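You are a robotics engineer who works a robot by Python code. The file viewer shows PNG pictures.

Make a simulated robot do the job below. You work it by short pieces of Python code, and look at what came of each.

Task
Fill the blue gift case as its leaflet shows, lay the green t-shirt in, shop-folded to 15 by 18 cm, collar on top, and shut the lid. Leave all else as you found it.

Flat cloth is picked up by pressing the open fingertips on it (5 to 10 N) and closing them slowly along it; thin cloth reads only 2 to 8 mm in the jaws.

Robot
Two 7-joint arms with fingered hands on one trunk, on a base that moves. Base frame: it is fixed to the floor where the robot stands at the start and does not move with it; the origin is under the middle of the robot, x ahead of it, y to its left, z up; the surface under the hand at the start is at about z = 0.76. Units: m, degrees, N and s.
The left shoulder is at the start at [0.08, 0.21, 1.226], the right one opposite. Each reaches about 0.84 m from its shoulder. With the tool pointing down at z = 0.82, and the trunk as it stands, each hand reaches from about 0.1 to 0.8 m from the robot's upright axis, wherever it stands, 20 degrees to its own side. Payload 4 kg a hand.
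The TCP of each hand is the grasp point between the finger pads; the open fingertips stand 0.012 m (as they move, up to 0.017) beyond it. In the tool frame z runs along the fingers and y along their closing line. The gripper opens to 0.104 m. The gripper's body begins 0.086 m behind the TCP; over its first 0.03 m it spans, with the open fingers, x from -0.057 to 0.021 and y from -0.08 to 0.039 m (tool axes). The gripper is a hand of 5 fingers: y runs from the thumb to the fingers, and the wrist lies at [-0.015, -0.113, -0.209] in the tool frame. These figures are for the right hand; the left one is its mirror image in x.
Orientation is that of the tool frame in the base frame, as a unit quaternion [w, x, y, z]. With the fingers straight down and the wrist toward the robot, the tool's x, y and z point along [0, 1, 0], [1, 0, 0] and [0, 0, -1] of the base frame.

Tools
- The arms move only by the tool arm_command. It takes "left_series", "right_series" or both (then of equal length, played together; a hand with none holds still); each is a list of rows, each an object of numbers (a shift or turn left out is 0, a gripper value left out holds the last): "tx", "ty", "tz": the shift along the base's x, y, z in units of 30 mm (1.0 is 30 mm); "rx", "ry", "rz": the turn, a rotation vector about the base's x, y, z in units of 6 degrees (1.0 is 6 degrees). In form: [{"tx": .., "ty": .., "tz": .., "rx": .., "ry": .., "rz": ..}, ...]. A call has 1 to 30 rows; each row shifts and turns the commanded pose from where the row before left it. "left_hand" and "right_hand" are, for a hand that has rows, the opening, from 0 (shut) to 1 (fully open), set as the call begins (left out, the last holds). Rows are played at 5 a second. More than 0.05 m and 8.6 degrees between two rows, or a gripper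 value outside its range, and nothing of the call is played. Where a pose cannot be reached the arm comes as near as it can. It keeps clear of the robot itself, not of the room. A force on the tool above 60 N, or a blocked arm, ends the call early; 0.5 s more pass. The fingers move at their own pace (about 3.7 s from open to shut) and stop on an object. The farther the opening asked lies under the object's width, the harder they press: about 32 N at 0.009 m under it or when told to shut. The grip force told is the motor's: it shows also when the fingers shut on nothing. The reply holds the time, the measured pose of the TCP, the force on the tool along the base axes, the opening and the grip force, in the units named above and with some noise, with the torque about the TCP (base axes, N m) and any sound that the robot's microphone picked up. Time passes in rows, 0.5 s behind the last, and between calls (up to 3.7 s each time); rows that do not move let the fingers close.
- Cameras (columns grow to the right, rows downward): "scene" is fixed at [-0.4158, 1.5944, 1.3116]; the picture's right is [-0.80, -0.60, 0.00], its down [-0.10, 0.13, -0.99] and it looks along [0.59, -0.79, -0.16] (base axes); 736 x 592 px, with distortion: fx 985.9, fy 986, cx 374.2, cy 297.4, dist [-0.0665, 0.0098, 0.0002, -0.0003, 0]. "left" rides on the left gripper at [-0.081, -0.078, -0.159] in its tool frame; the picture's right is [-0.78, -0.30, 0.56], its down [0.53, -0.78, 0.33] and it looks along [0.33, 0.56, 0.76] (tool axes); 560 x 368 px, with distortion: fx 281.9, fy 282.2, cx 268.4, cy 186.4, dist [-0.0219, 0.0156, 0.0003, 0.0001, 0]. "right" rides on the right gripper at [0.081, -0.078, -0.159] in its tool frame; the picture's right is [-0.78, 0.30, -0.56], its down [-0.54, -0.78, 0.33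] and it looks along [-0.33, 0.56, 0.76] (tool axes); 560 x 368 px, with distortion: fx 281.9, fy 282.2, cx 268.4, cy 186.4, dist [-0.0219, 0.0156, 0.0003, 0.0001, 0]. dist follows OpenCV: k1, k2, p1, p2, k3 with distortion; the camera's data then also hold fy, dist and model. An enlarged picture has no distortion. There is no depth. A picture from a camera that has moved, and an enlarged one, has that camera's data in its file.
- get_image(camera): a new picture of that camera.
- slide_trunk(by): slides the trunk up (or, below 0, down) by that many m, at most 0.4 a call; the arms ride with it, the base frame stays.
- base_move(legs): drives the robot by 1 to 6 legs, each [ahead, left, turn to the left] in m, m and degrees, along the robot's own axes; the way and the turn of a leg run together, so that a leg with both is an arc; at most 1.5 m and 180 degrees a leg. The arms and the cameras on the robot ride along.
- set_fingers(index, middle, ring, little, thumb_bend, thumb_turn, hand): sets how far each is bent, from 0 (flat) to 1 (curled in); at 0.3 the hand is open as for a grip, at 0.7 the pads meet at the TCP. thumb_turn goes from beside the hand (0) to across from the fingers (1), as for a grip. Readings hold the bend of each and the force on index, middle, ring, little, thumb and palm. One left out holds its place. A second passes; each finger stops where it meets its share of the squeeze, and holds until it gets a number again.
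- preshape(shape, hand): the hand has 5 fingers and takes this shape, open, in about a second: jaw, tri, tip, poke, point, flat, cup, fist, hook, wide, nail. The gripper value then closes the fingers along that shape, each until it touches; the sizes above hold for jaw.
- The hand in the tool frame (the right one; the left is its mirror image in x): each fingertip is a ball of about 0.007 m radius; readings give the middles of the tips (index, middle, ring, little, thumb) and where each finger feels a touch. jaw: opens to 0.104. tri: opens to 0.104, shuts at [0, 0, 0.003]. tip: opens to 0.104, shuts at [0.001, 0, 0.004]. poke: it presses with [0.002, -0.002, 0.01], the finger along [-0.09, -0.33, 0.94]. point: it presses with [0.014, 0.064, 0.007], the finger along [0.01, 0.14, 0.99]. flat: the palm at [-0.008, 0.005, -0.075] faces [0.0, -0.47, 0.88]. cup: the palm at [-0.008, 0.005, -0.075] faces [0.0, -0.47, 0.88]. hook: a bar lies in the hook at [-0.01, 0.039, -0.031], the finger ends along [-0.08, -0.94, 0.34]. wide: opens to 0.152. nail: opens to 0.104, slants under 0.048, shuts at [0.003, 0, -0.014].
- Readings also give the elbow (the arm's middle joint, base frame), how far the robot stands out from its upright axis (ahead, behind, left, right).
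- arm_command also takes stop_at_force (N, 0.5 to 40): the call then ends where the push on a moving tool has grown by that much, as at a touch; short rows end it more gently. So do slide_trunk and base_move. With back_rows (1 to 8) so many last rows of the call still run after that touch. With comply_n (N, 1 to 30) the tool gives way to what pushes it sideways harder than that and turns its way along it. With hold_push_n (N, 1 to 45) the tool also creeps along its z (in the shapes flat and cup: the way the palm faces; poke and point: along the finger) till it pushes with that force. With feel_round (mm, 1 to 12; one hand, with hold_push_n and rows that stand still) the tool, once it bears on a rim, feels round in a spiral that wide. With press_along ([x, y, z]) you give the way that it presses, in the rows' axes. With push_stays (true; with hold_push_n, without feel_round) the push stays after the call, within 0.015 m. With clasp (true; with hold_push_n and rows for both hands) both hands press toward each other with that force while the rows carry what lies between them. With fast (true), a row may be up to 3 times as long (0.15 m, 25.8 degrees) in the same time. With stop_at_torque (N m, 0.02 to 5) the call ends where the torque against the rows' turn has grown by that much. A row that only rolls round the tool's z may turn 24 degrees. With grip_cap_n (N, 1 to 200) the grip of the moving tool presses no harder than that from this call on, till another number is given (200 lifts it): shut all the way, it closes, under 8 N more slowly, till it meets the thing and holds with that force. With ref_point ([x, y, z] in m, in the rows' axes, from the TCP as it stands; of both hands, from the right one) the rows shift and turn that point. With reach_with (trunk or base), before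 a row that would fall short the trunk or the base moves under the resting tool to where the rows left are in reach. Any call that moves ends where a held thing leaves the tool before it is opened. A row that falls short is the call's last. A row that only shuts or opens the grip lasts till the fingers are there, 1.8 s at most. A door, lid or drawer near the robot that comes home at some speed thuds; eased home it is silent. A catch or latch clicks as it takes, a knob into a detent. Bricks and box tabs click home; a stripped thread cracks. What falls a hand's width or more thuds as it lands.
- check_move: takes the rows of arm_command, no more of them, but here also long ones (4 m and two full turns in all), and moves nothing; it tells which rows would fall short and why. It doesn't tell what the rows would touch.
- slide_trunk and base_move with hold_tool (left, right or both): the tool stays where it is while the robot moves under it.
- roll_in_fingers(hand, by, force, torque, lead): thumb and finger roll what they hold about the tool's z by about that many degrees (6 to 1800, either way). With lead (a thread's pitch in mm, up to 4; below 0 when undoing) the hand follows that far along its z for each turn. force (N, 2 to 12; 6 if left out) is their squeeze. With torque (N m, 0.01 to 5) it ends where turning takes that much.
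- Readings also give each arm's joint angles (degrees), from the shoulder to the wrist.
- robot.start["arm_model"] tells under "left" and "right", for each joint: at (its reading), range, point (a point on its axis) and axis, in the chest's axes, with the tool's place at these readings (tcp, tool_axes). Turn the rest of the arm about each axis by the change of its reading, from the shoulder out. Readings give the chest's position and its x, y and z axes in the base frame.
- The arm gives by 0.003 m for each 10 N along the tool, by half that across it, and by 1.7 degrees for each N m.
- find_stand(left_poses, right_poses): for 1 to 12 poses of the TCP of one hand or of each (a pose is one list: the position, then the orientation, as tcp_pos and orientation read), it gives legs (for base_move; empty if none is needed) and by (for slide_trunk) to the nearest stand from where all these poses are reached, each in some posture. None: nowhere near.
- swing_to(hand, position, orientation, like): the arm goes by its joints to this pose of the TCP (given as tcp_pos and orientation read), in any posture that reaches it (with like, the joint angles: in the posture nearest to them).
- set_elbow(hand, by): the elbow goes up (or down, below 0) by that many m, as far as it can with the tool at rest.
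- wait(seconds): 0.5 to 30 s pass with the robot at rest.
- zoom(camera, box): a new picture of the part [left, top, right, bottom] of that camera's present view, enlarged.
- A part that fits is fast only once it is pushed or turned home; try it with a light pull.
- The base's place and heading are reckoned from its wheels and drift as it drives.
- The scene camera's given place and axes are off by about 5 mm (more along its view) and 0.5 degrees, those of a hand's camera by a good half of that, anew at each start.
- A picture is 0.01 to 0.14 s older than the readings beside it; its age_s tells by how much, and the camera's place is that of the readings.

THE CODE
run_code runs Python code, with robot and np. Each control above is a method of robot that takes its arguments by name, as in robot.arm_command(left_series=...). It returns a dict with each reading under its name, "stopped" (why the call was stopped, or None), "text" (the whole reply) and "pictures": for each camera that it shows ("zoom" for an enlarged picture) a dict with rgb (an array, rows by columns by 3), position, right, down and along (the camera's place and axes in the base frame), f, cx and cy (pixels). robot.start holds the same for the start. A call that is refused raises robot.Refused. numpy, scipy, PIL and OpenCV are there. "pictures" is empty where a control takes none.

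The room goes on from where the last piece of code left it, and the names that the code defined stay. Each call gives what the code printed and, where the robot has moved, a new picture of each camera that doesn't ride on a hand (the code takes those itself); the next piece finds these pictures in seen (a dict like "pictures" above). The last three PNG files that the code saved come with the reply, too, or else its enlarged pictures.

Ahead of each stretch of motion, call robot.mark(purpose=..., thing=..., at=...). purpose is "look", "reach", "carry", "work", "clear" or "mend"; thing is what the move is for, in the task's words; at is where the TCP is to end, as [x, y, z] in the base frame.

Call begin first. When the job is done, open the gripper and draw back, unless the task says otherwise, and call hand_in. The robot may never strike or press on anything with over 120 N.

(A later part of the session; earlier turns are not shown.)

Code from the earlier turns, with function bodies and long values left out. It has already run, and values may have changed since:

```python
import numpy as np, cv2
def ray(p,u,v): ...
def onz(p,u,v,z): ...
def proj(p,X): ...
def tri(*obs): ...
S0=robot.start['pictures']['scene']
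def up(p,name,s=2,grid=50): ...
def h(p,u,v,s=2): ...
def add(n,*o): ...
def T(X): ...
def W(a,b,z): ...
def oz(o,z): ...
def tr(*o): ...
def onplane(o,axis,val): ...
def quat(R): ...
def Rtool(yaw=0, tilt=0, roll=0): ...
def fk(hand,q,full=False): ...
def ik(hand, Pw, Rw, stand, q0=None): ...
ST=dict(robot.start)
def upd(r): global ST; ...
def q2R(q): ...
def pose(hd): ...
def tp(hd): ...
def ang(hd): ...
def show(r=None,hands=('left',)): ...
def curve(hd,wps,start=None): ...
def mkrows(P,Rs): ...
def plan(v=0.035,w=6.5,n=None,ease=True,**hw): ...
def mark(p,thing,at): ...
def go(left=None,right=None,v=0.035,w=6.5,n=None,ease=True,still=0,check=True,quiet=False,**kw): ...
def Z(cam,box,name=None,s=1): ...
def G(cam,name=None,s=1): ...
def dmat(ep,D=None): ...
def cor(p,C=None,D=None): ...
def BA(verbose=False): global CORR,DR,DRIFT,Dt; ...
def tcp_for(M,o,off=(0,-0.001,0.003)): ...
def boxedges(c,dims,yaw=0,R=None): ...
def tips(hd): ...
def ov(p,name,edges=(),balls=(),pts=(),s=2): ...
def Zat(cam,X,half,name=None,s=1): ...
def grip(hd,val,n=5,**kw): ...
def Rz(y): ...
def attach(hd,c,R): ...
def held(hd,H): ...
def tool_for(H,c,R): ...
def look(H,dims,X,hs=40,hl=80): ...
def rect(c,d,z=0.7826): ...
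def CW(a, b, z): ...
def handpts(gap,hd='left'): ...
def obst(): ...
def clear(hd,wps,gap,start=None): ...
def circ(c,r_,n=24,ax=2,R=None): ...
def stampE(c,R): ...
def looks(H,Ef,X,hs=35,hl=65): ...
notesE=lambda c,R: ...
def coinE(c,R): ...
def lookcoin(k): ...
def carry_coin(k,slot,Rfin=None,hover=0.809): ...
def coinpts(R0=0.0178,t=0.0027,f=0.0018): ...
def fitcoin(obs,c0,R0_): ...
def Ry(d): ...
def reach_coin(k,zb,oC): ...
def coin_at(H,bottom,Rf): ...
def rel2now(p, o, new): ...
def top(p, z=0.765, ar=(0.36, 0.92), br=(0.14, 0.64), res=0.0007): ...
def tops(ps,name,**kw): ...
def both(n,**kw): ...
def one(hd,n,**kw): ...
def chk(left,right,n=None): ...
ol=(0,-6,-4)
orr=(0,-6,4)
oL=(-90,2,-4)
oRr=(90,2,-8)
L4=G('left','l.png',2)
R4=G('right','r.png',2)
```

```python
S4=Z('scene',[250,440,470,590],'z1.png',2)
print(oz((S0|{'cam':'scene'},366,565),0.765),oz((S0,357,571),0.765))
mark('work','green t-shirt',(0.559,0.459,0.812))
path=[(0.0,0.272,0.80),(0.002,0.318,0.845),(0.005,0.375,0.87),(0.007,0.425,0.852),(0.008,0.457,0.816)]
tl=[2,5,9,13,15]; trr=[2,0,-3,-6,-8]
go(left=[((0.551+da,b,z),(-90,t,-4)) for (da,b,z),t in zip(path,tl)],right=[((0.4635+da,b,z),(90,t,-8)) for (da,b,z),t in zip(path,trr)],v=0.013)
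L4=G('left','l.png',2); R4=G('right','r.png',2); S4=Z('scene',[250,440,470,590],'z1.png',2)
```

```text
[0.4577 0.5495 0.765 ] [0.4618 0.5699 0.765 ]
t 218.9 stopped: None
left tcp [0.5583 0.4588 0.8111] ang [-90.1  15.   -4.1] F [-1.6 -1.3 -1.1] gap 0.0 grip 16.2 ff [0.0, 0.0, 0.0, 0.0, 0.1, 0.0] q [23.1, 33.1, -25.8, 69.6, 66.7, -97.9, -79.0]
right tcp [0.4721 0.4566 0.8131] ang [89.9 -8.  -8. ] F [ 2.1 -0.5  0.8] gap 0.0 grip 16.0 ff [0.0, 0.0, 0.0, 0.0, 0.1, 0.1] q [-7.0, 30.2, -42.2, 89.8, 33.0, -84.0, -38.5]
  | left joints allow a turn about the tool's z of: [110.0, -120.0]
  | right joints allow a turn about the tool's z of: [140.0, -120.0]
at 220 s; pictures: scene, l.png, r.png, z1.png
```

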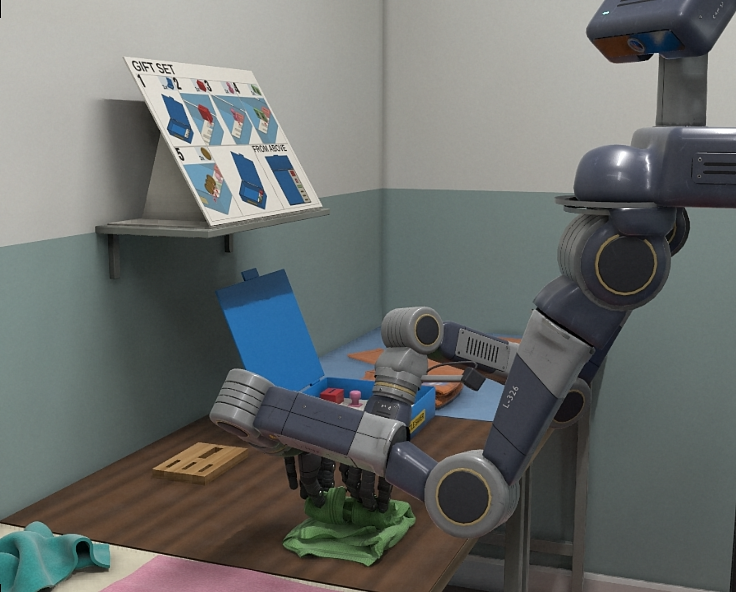

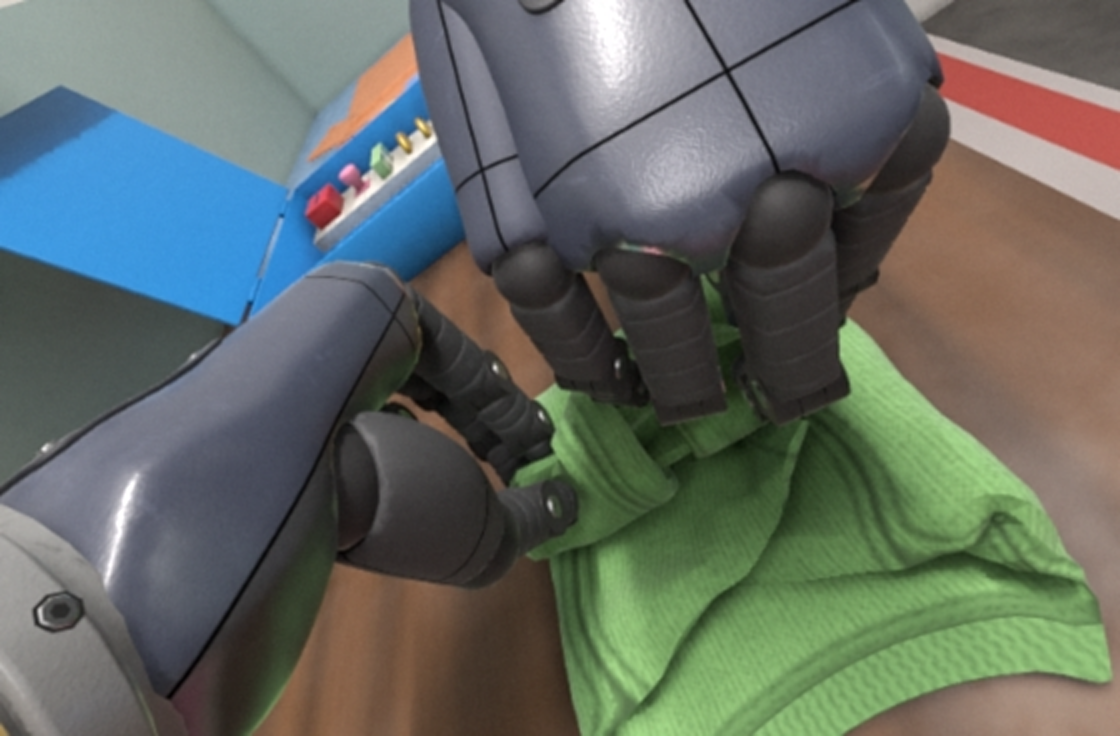

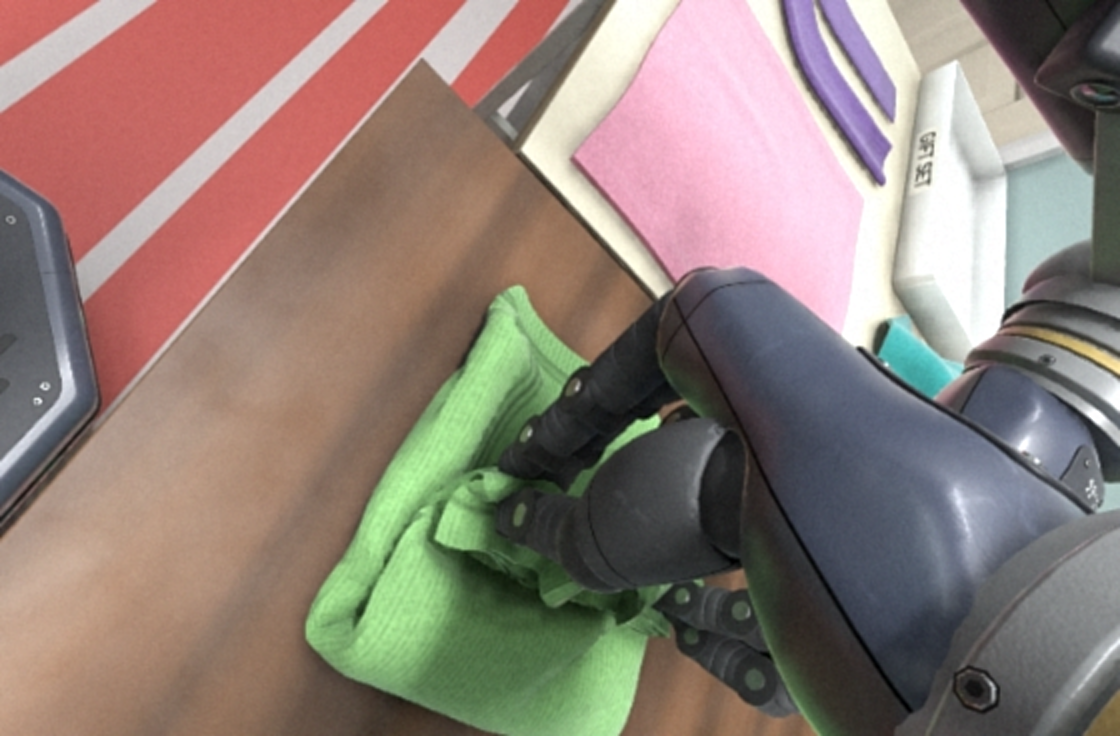

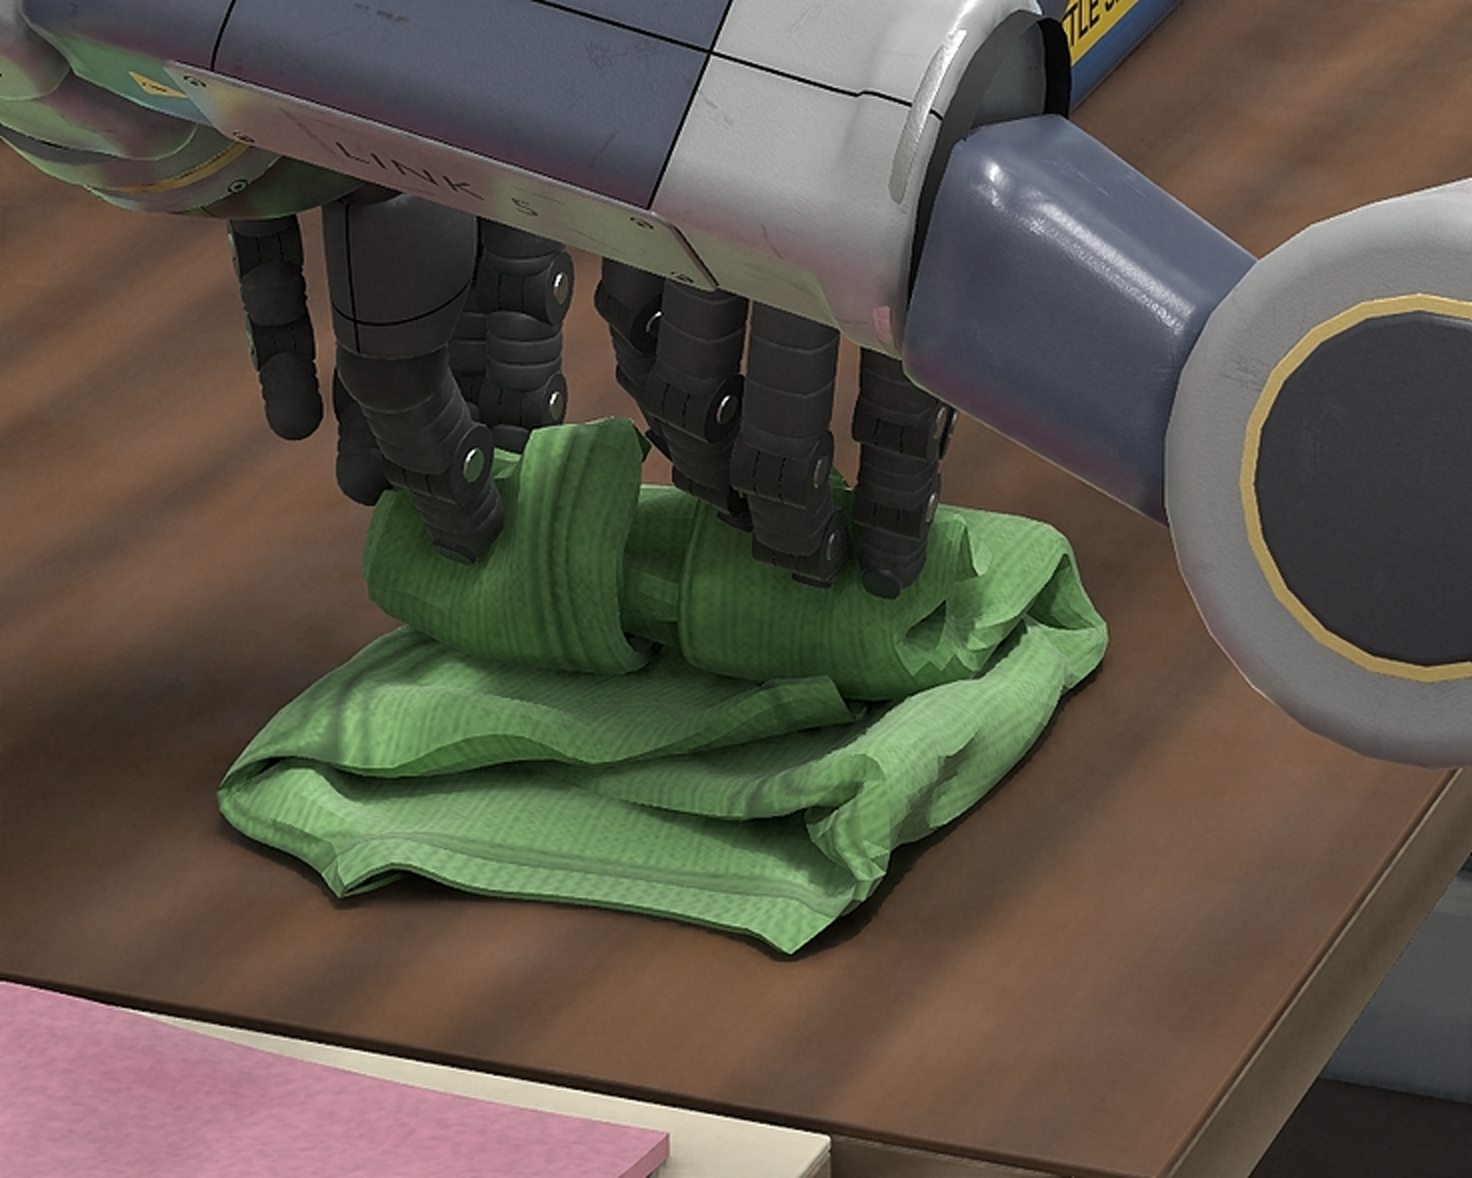

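```python
print(T(cor(R4)['position']))
print([oz(h(R4,*uv),0.776) for uv in [(307,630),(330,665),(420,705),(490,733)]])
print('collar N',tr(h(R4,518,286),h(S4,792,952),h(L4,1108,680)),'collar F',oz(h(S4,343,896),0.7654))
tops([R4,L4],'t.png',z=0.772,ar=(0.38,0.66),br=(0.30,0.62),res=0.0005)
```

```text
[0.3708 0.4007 0.9693]
[array([0.4449, 0.3876, 0.776 ]), array([0.4576, 0.3812, 0.776 ]), array([0.495 , 0.3805, 0.776 ]), array([0.5285, 0.3807, 0.776 ])]
collar N (array([0.4556, 0.5489, 0.7643]), [0.0008, 0.001, 0.0003]) collar F [0.5445 0.5598 0.7654]
at 220 s; pictures: t.png
```

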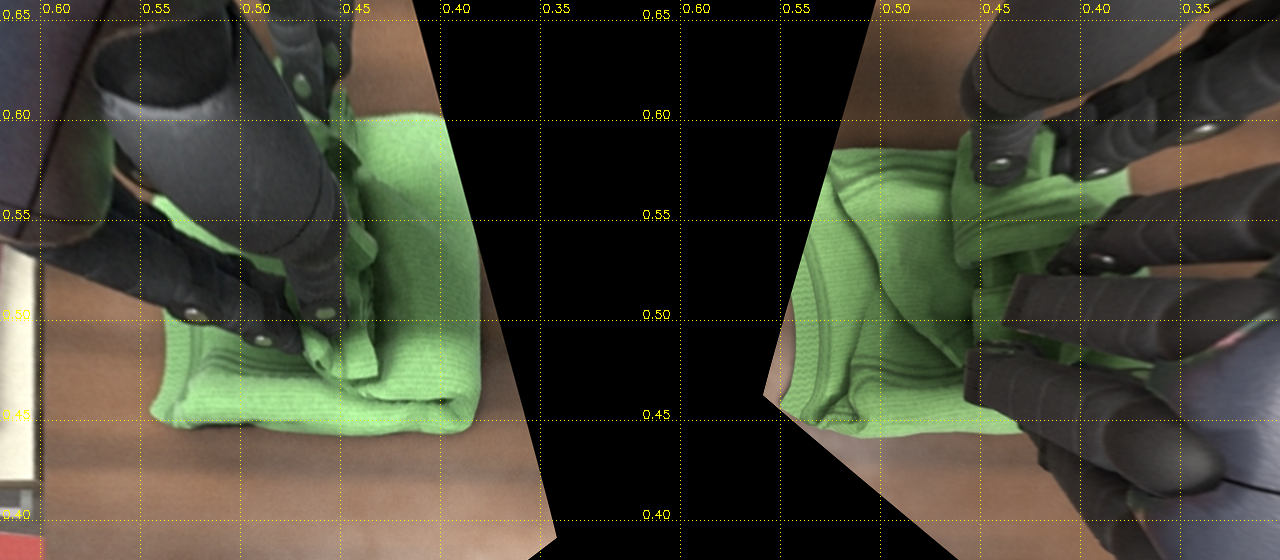

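```python
mark('clear','green t-shirt',(0.559,0.47,0.82))
go(left=[((0.559,0.462,0.812),(-90,-5,-4))],right=[((0.4715,0.462,0.812),(90,6,-8))],n=9,left_hand=0.55,right_hand=0.55)
L4=G('left','l.png',2); R4=G('right','r.png',2); S4=Z('scene',[250,440,470,590],'z1.png',2)
```

```text
t 222.8 stopped: None
left tcp [0.5594 0.4618 0.8112] ang [-90.   -5.3  -4.1] F [ 0.8  0.2 -1.4] gap 0.057 grip 0.1 ff [0.0, 0.1, 0.1, 0.1, 0.0, 0.0] q [20.2, 37.6, -35.0, 75.2, 53.2, -98.9, -66.0]
right tcp [0.4709 0.4627 0.8117] ang [90.   6.  -7.8] F [ 0.5 -1.9  0. ] gap 0.0575 grip 0.0 ff [0.0, 0.1, 0.1, 0.0, 0.0, 0.0] q [-1.1, 21.6, -38.8, 92.8, 40.6, -74.4, -48.9]
  | left joints allow a turn about the tool's z of: [120.0, -100.0]
  | right joints allow a turn about the tool's z of: [160.0, -100.0]
at 223 s; pictures: scene, l.png, r.png, z1.png
```

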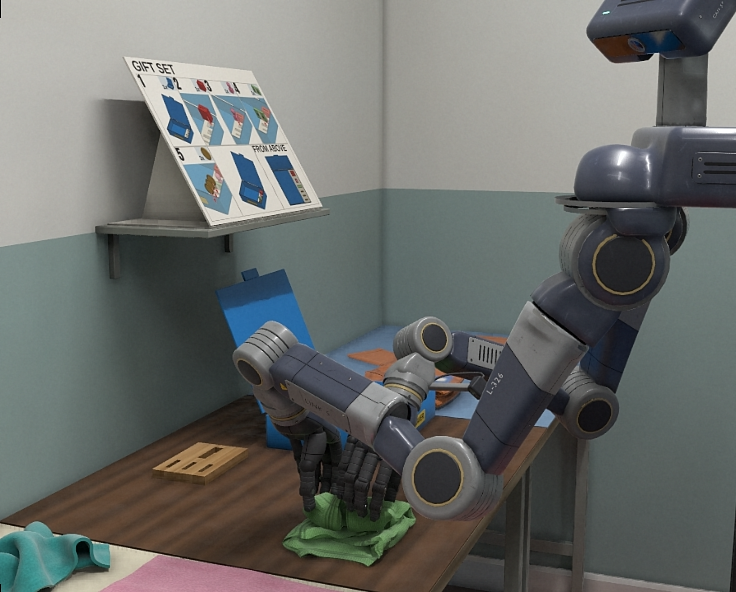

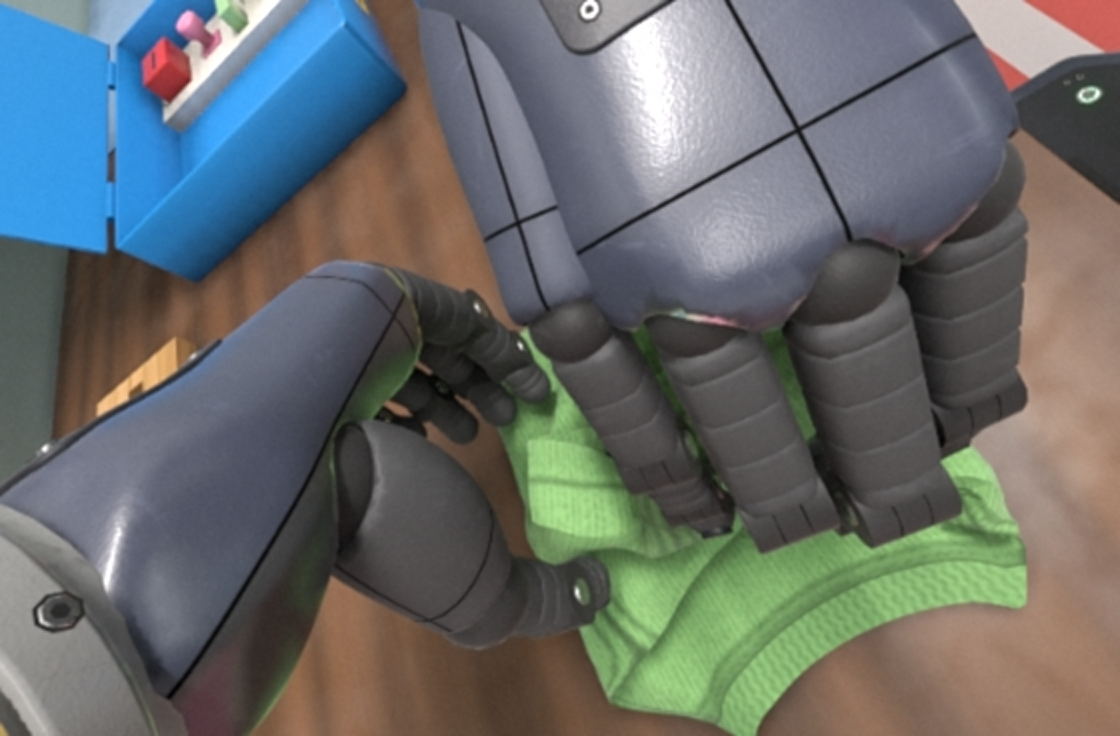

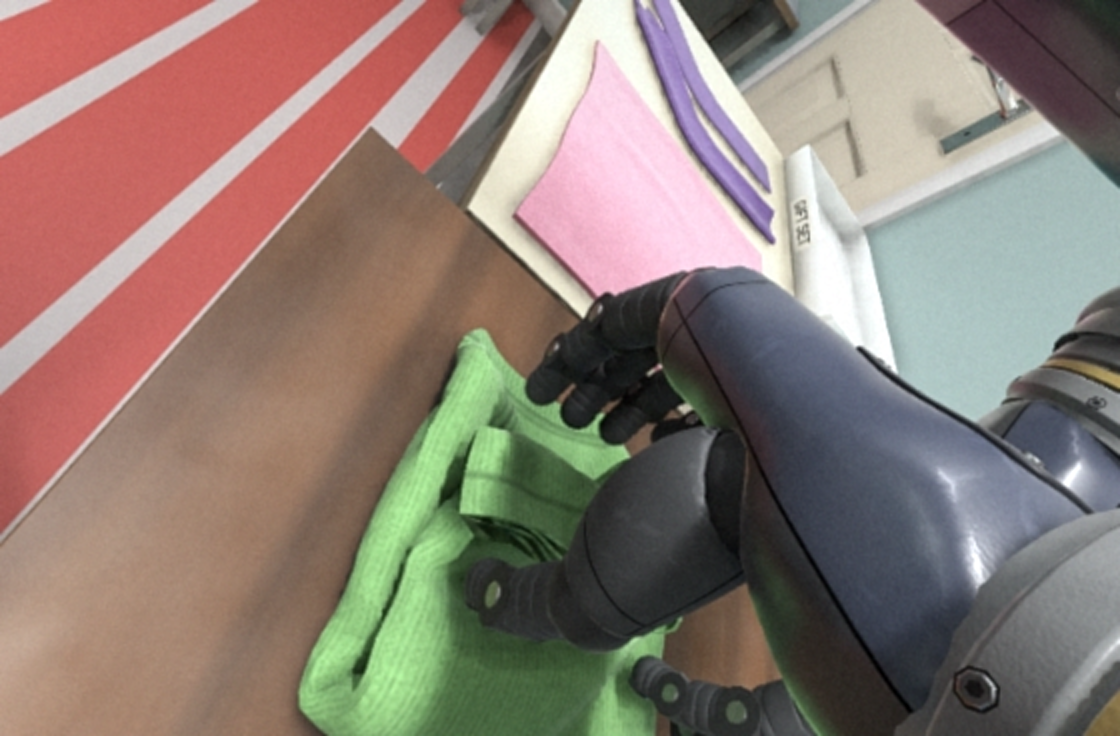

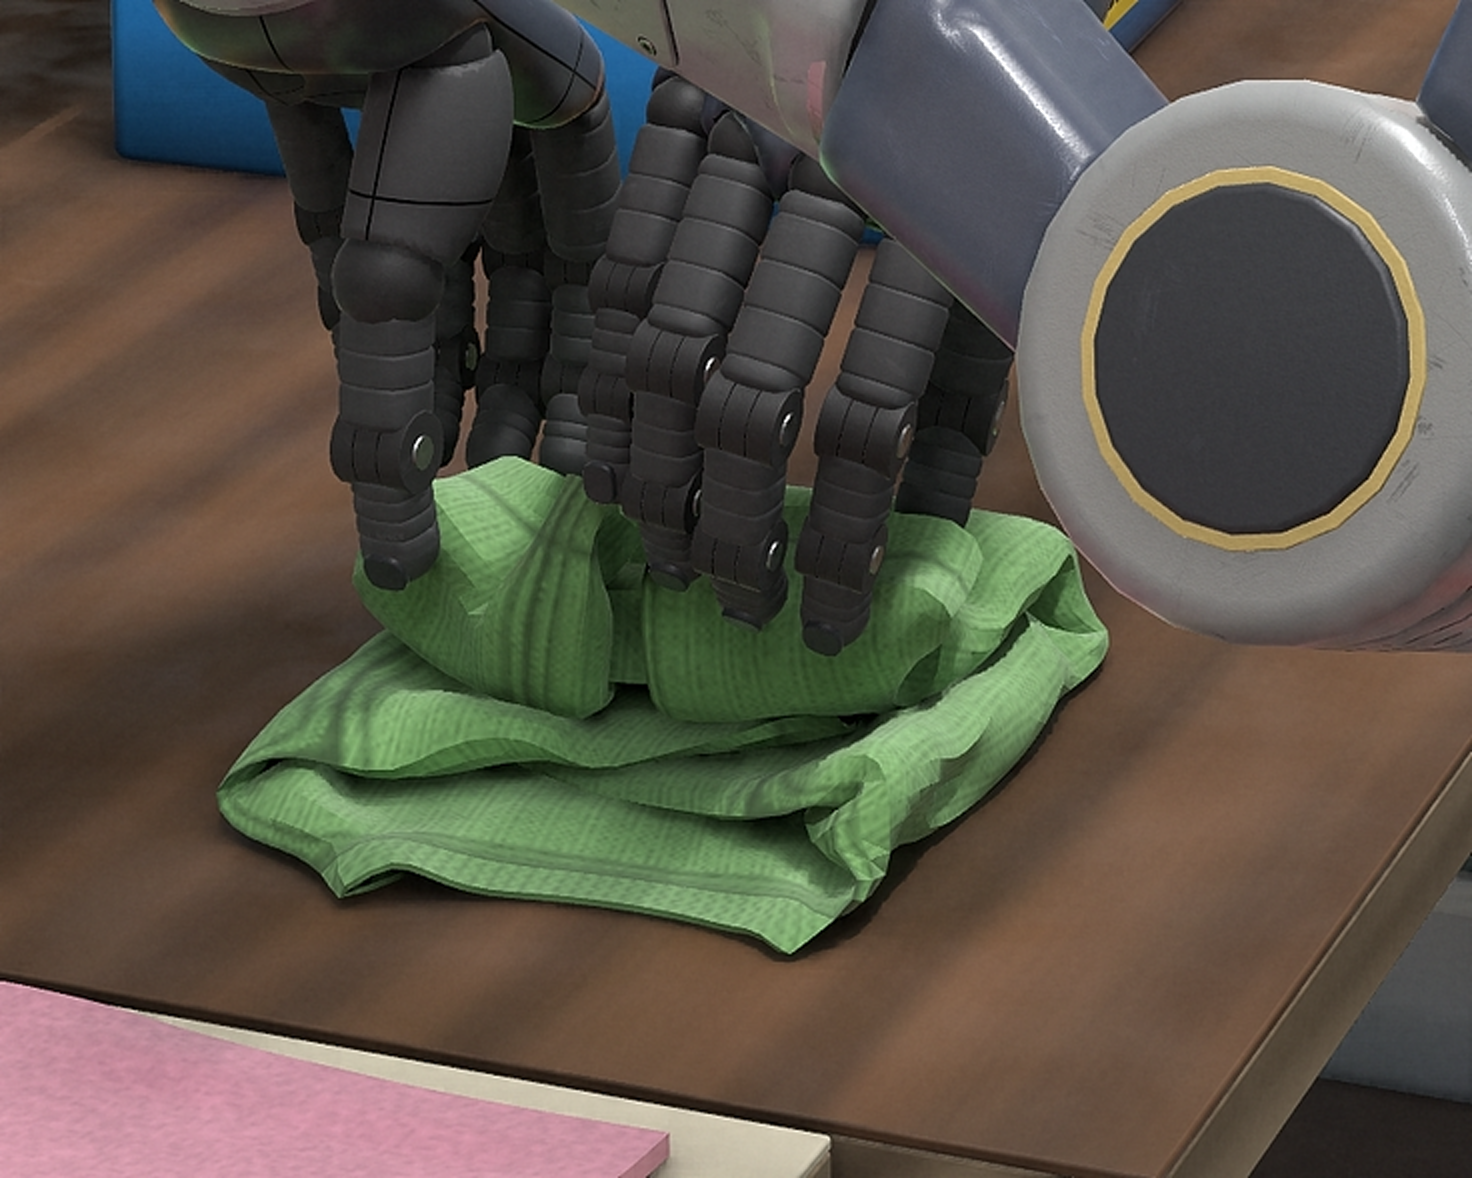

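```python
mark('work','green t-shirt',(0.559,0.57,0.81))
go(left=[((0.557,0.475,0.809),(-90,-5,-4)),((0.556,0.53,0.806),(-88,-4,-4)),((0.556,0.572,0.803),(-85,-2,-4)),((0.56,0.585,0.83),(-80,0,-2)),((0.565,0.575,0.875),(-65,0,0))],
   right=[((0.474,0.475,0.809),(90,6,-8)),((0.475,0.53,0.806),(90,6,-8)),((0.475,0.570,0.803),(90,6,-8)),((0.47,0.565,0.835),(88,4,-7)),((0.45,0.45,0.885),(75,0,-3))],v=0.013)
L4=G('left','l.png',2); R4=G('right','r.png',2); S4=Z('scene',[250,440,470,590],'z1.png',2)
```

```text
t 228.2 stopped: None
left tcp [0.5655 0.5749 0.875 ] ang [-65.1   0.3   0.1] F [-0.2  0.7 -2.6] gap 0.057 grip 0.0 ff [0.0, 0.0, 0.0, 0.0, 0.0, 0.0] q [35.4, 33.9, -24.7, 90.0, 51.8, -103.4, -57.3]
right tcp [0.4504 0.4495 0.8851] ang [75.1  0.1 -3. ] F [ 1.4 -1.2 -0.6] gap 0.0575 grip 0.0 ff [0.0, 0.0, 0.0, 0.0, 0.1, 0.0] q [-5.4, 28.6, -38.5, 104.8, 32.3, -90.0, -19.6]
  | left joints allow a turn about the tool's z of: [140.0, -130.0]
  | right joints allow a turn about the tool's z of: [90.0, -180.0]
at 228 s; pictures: scene, l.png, r.png, z1.png
```

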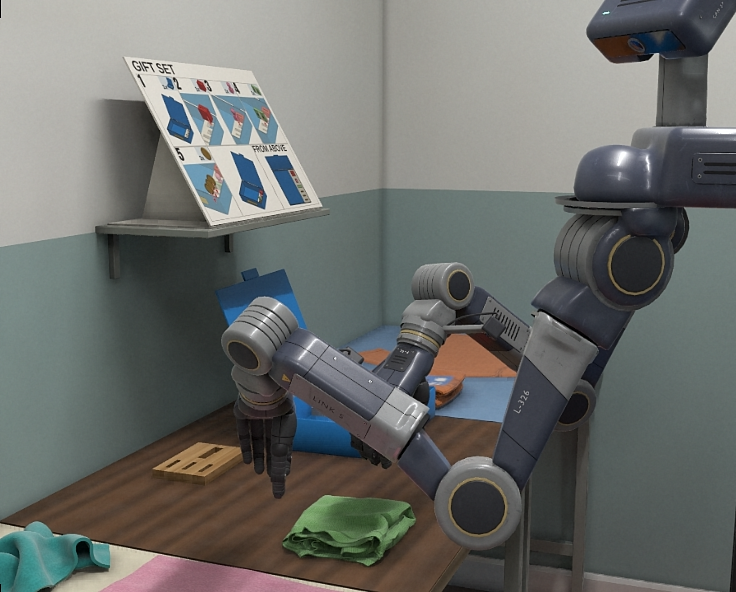

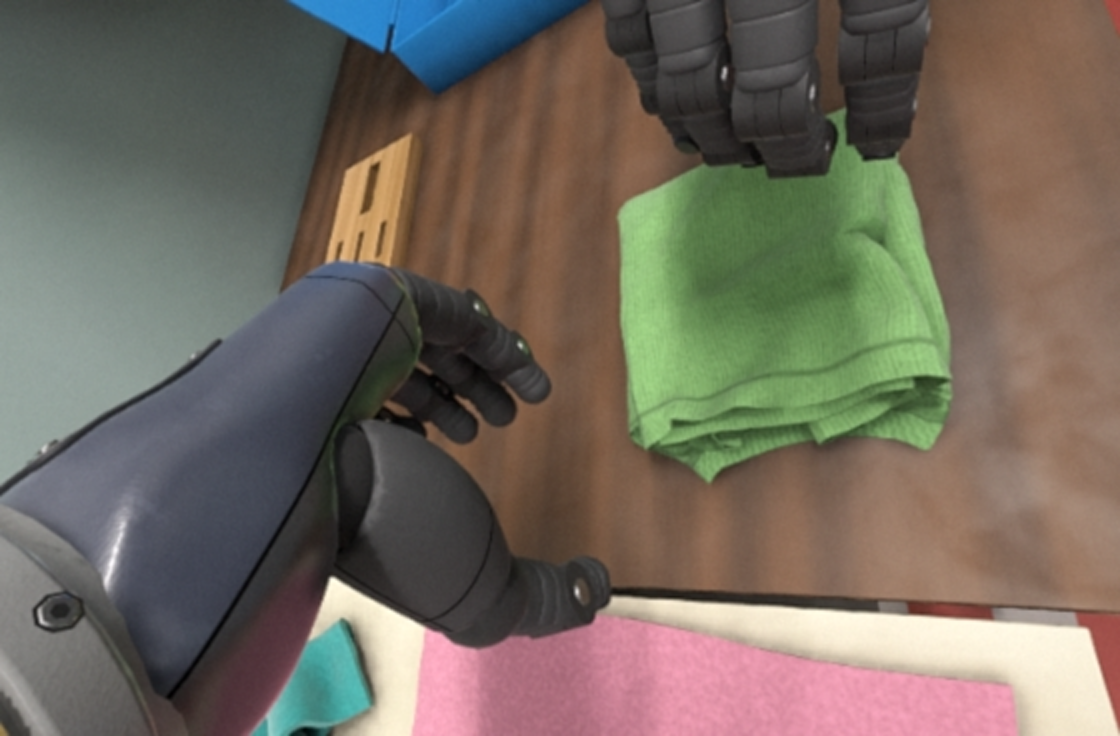

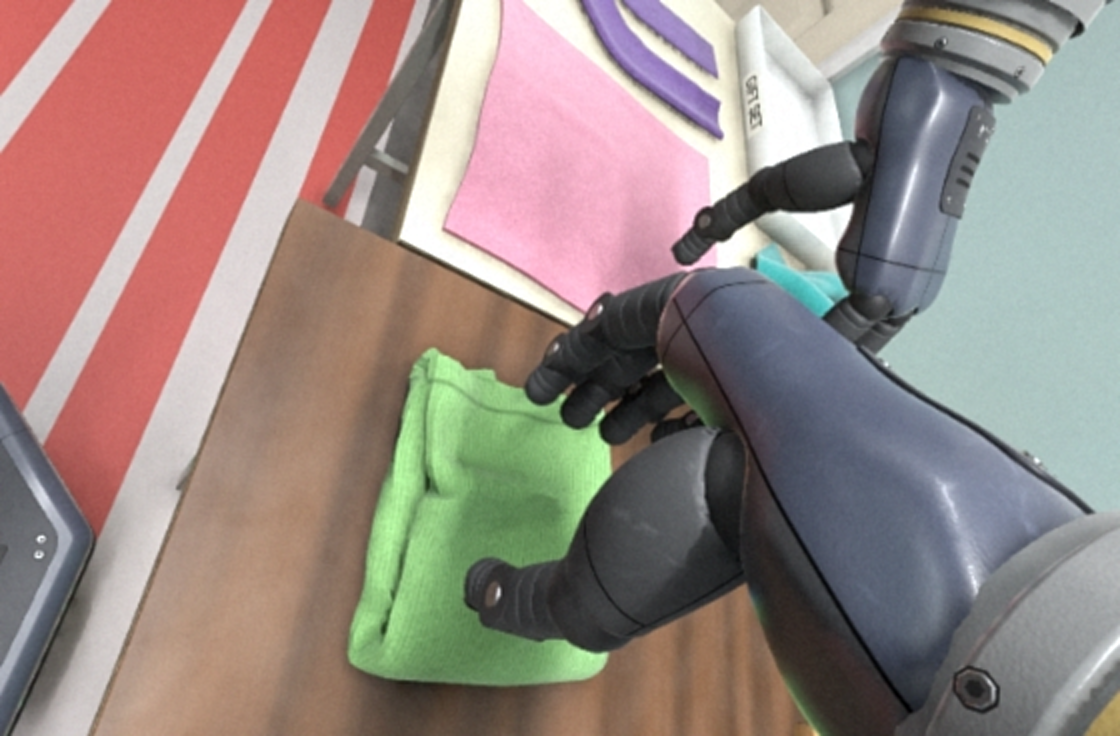

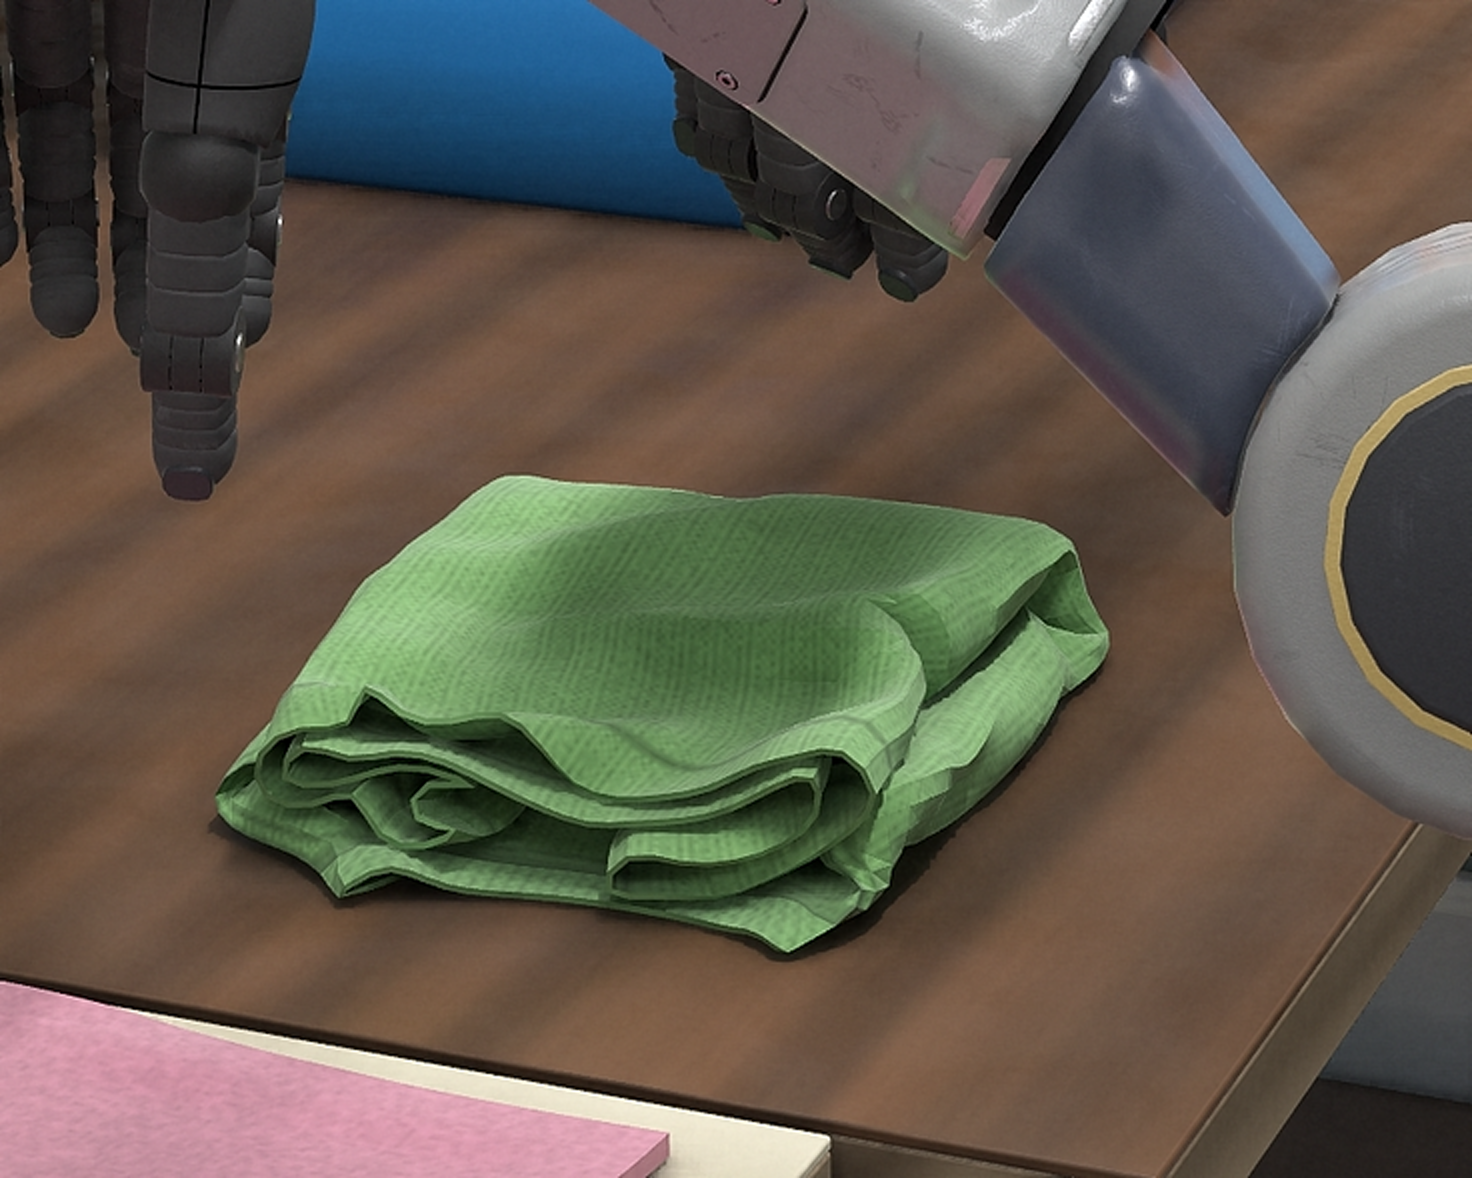

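```python
tops([R4,L4],'t.png',z=0.778,ar=(0.38,0.66),br=(0.30,0.62),res=0.0005)
x,y,hd_=ST['robot x, y, heading']; stN=(x,y,hd_,1.175)
xy=W(0.10,0.14,0); st3=(xy[0],xy[1],5.0,1.175)
for st,hd in [(stN,'right'),(st3,'left')]:
    q=ST[hd+'_joint angles']
    seq=[((0.515,0.40,0.87),(0,0,0)),((0.515,0.40,0.85),(-45,0,0))] if hd=='right' else []
    for p,o in seq+[((0.515,0.40,0.78),(-90,0,0)),((0.515,0.40,0.78),(-90,-18,0)),((0.515,0.46,0.96),(-90,0,0)),((0.6,0.25,1.02),(-45,10,0)),((0.765,0.06,0.97),(2,15,0)),((0.62,0.055,0.80),(2,0,0))]:
        q,e,el,wr=ik(hd,W(*p),Rtool(*o),st,q); print(hd,p,o,np.round(q),round(e,1),el)
```

```text
right (0.515, 0.4, 0.87) (0, 0, 0) [ -17.   28.  -36.  100.  -13. -100.   48.] 0.0 [0.2858 0.1704 0.9033]
right (0.515, 0.4, 0.85) (-45, 0, 0) [ -53.   35.    3.   80.  -42. -112.   78.] 0.0 [0.252  0.2686 0.9167]
right (0.515, 0.4, 0.78) (-90, 0, 0) [ -61.   49.   33.   47.  -56. -112.  121.] 0.0 [0.2558 0.3396 0.9666]
right (0.515, 0.4, 0.78) (-90, -18, 0) [ -63.   42.   40.   66.  -44. -108.  112.] 0.0 [0.235  0.3206 0.9425]
right (0.515, 0.46, 0.96) (-90, 0, 0) [ -72.   84.   77.   41. -110. -112.  113.] 0.0 [0.2348 0.4346 1.1412]
right (0.6, 0.25, 1.02) (-45, 10, 0) [-75.  75.  69.  93. -99. -71.  31.] 0.0 [0.2196 0.4281 1.0919]
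right (0.765, 0.06, 0.97) (2, 15, 0) [-22.  72.  73.  74. -27. -67. -54.] 0.0 [0.4168 0.2673 1.0784]
right (0.62, 0.055, 0.8) (2, 0, 0) [-33.  53.  88.  89. -21. -72. -63.] 0.0 [0.35   0.2919 0.9943]
left (0.515, 0.4, 0.78) (-90, 0, 0) [  71.   24.  -42.   86.   55. -112.  -95.] 0.0 [0.2557 0.4331 0.8956]
left (0.515, 0.4, 0.78) (-90, -18, 0) [  68.   22.  -49.   96.   38. -111.  -88.] 0.0 [0.2552 0.4261 0.8931]
left (0.515, 0.46, 0.96) (-90, 0, 0) [  84.   61.  -59.   89.   98. -112.  -74.] 0.0 [0.2675 0.585  1.023 ]
left (0.6, 0.25, 1.02) (-45, 10, 0) [ 58.  55. -52. 113.  65. -87.  -2.] 0.0 [0.361  0.5188 0.9922]
left (0.765, 0.06, 0.97) (2, 15, 0) [  7.  67. -63.  70.  12. -81.  62.] 0.0 [0.4879 0.3328 1.0524]
left (0.62, 0.055, 0.8) (2, 0, 0) [ 10.  46. -72.  81.   8. -85.  73.] 0.0 [0.4237 0.3511 0.9613]
at 228 s; pictures: t.png
```

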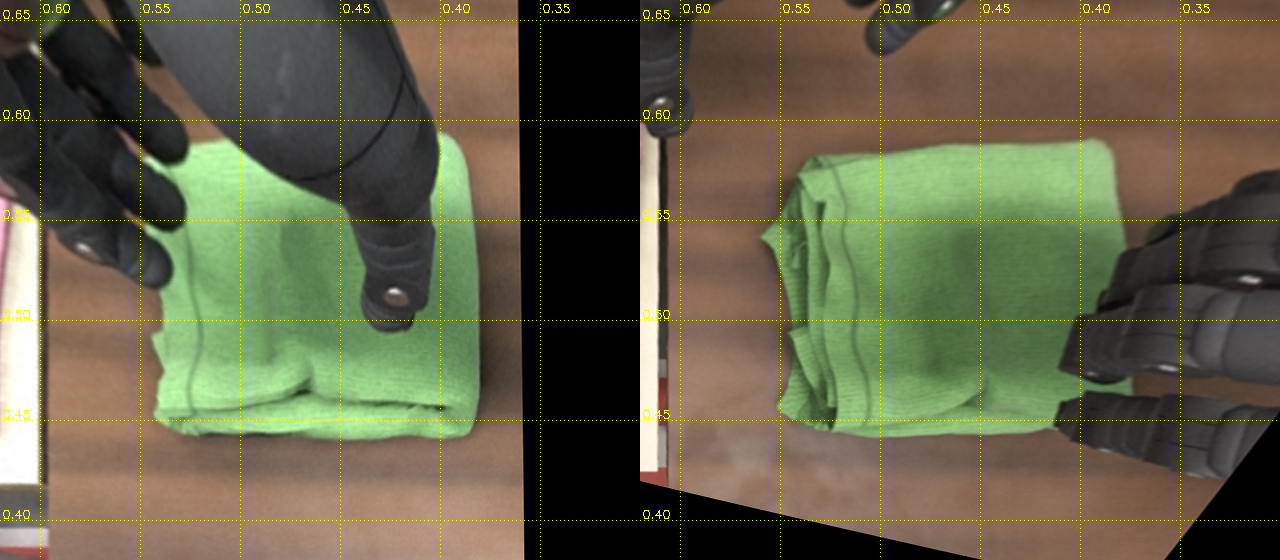

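```python
s=G('scene','s.png',2); l=G('left','l.png',2); r=G('right','r.png',2)
print(tp('left'),ang('left'),tp('right'),ang('right'))
print(ST['text'] if 'text' in ST else ST.keys())
```

```text
[0.5655 0.5749 0.875 ] [-65.0797   0.2944   0.1361] [0.4504 0.4495 0.8851] [75.1088  0.0996 -2.9792]
clock: 228.2
left_tcp_pos: [0.3933, 0.7031, 0.875]
left_orientation: [0.002, 0.938, 0.345, 0.002]
left_wrist_force: [-0.4, 0.6, -2.6]
left_moment: [-0.31, -0.17, -0.05]
left_finger_gap: 0.057
left_grasp_force: 0.0
left_shape: jaw
left_bend: [0.48, 0.48, 0.48, 0.48, 0.48, 1.0]
left_finger forces: [0.0, 0.0, 0.0, 0.0, 0.0, 0.0]
left_fingertips: [[-0.0056, 0.0363, 0.0045], [0.0104, 0.0351, 0.0039], [0.0273, 0.0361, 0.0002], [0.0419, 0.0385, -0.0121], [0.0005, -0.0374, 0.0032]]
left_joint angles: [35.4, 33.9, -24.7, 90.0, 51.8, -103.4, -57.3]
left_elbow: [0.095, 0.712, 0.916]
right_tcp_pos: [0.3158, 0.5516, 0.8851]
right_orientation: [0.026, -0.005, 1.0, 0.001]
right_wrist_force: [1.7, -0.8, -0.6]
right_moment: [0.33, 0.31, 0.28]
right_finger_gap: 0.0575
right_grasp_force: 0.0
right_shape: jaw
right_bend: [0.48, 0.48, 0.48, 0.48, 0.47, 1.0]
right_finger forces: [0.0, 0.0, 0.0, 0.0, 0.1, 0.0]
right_fingertips: [[0.0056, 0.0359, 0.0047], [-0.0105, 0.0357, 0.0038], [-0.0269, 0.0362, -0.0004], [-0.0423, 0.0382, -0.0116], [-0.0003, -0.0375, 0.0031]]
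right_joint angles: [-5.4, 28.6, -38.5, 104.8, 32.3, -90.0, -19.6]
right_elbow: [0.241, 0.218, 0.905]
left joints allow a turn about the tool's z of: [140.0, -130.0]
right joints allow a turn about the tool's z of: [90.0, -180.0]
trunk travel left (down, up): [-0.55, 0.29]
robot x, y, heading: [-0.0142, 0.3661, 15.0]
stands out: [0.55, 0.27, 0.38, 0.28]
chest position: [-0.015, 0.3666, 1.1754]
chest axes: [[0.9648, 0.2631, -0.0023], [-0.2631, 0.9648, -0.0008], [0.002, 0.0014, 1.0]]
at 228 s; pictures: s.png, l.png, r.png
```

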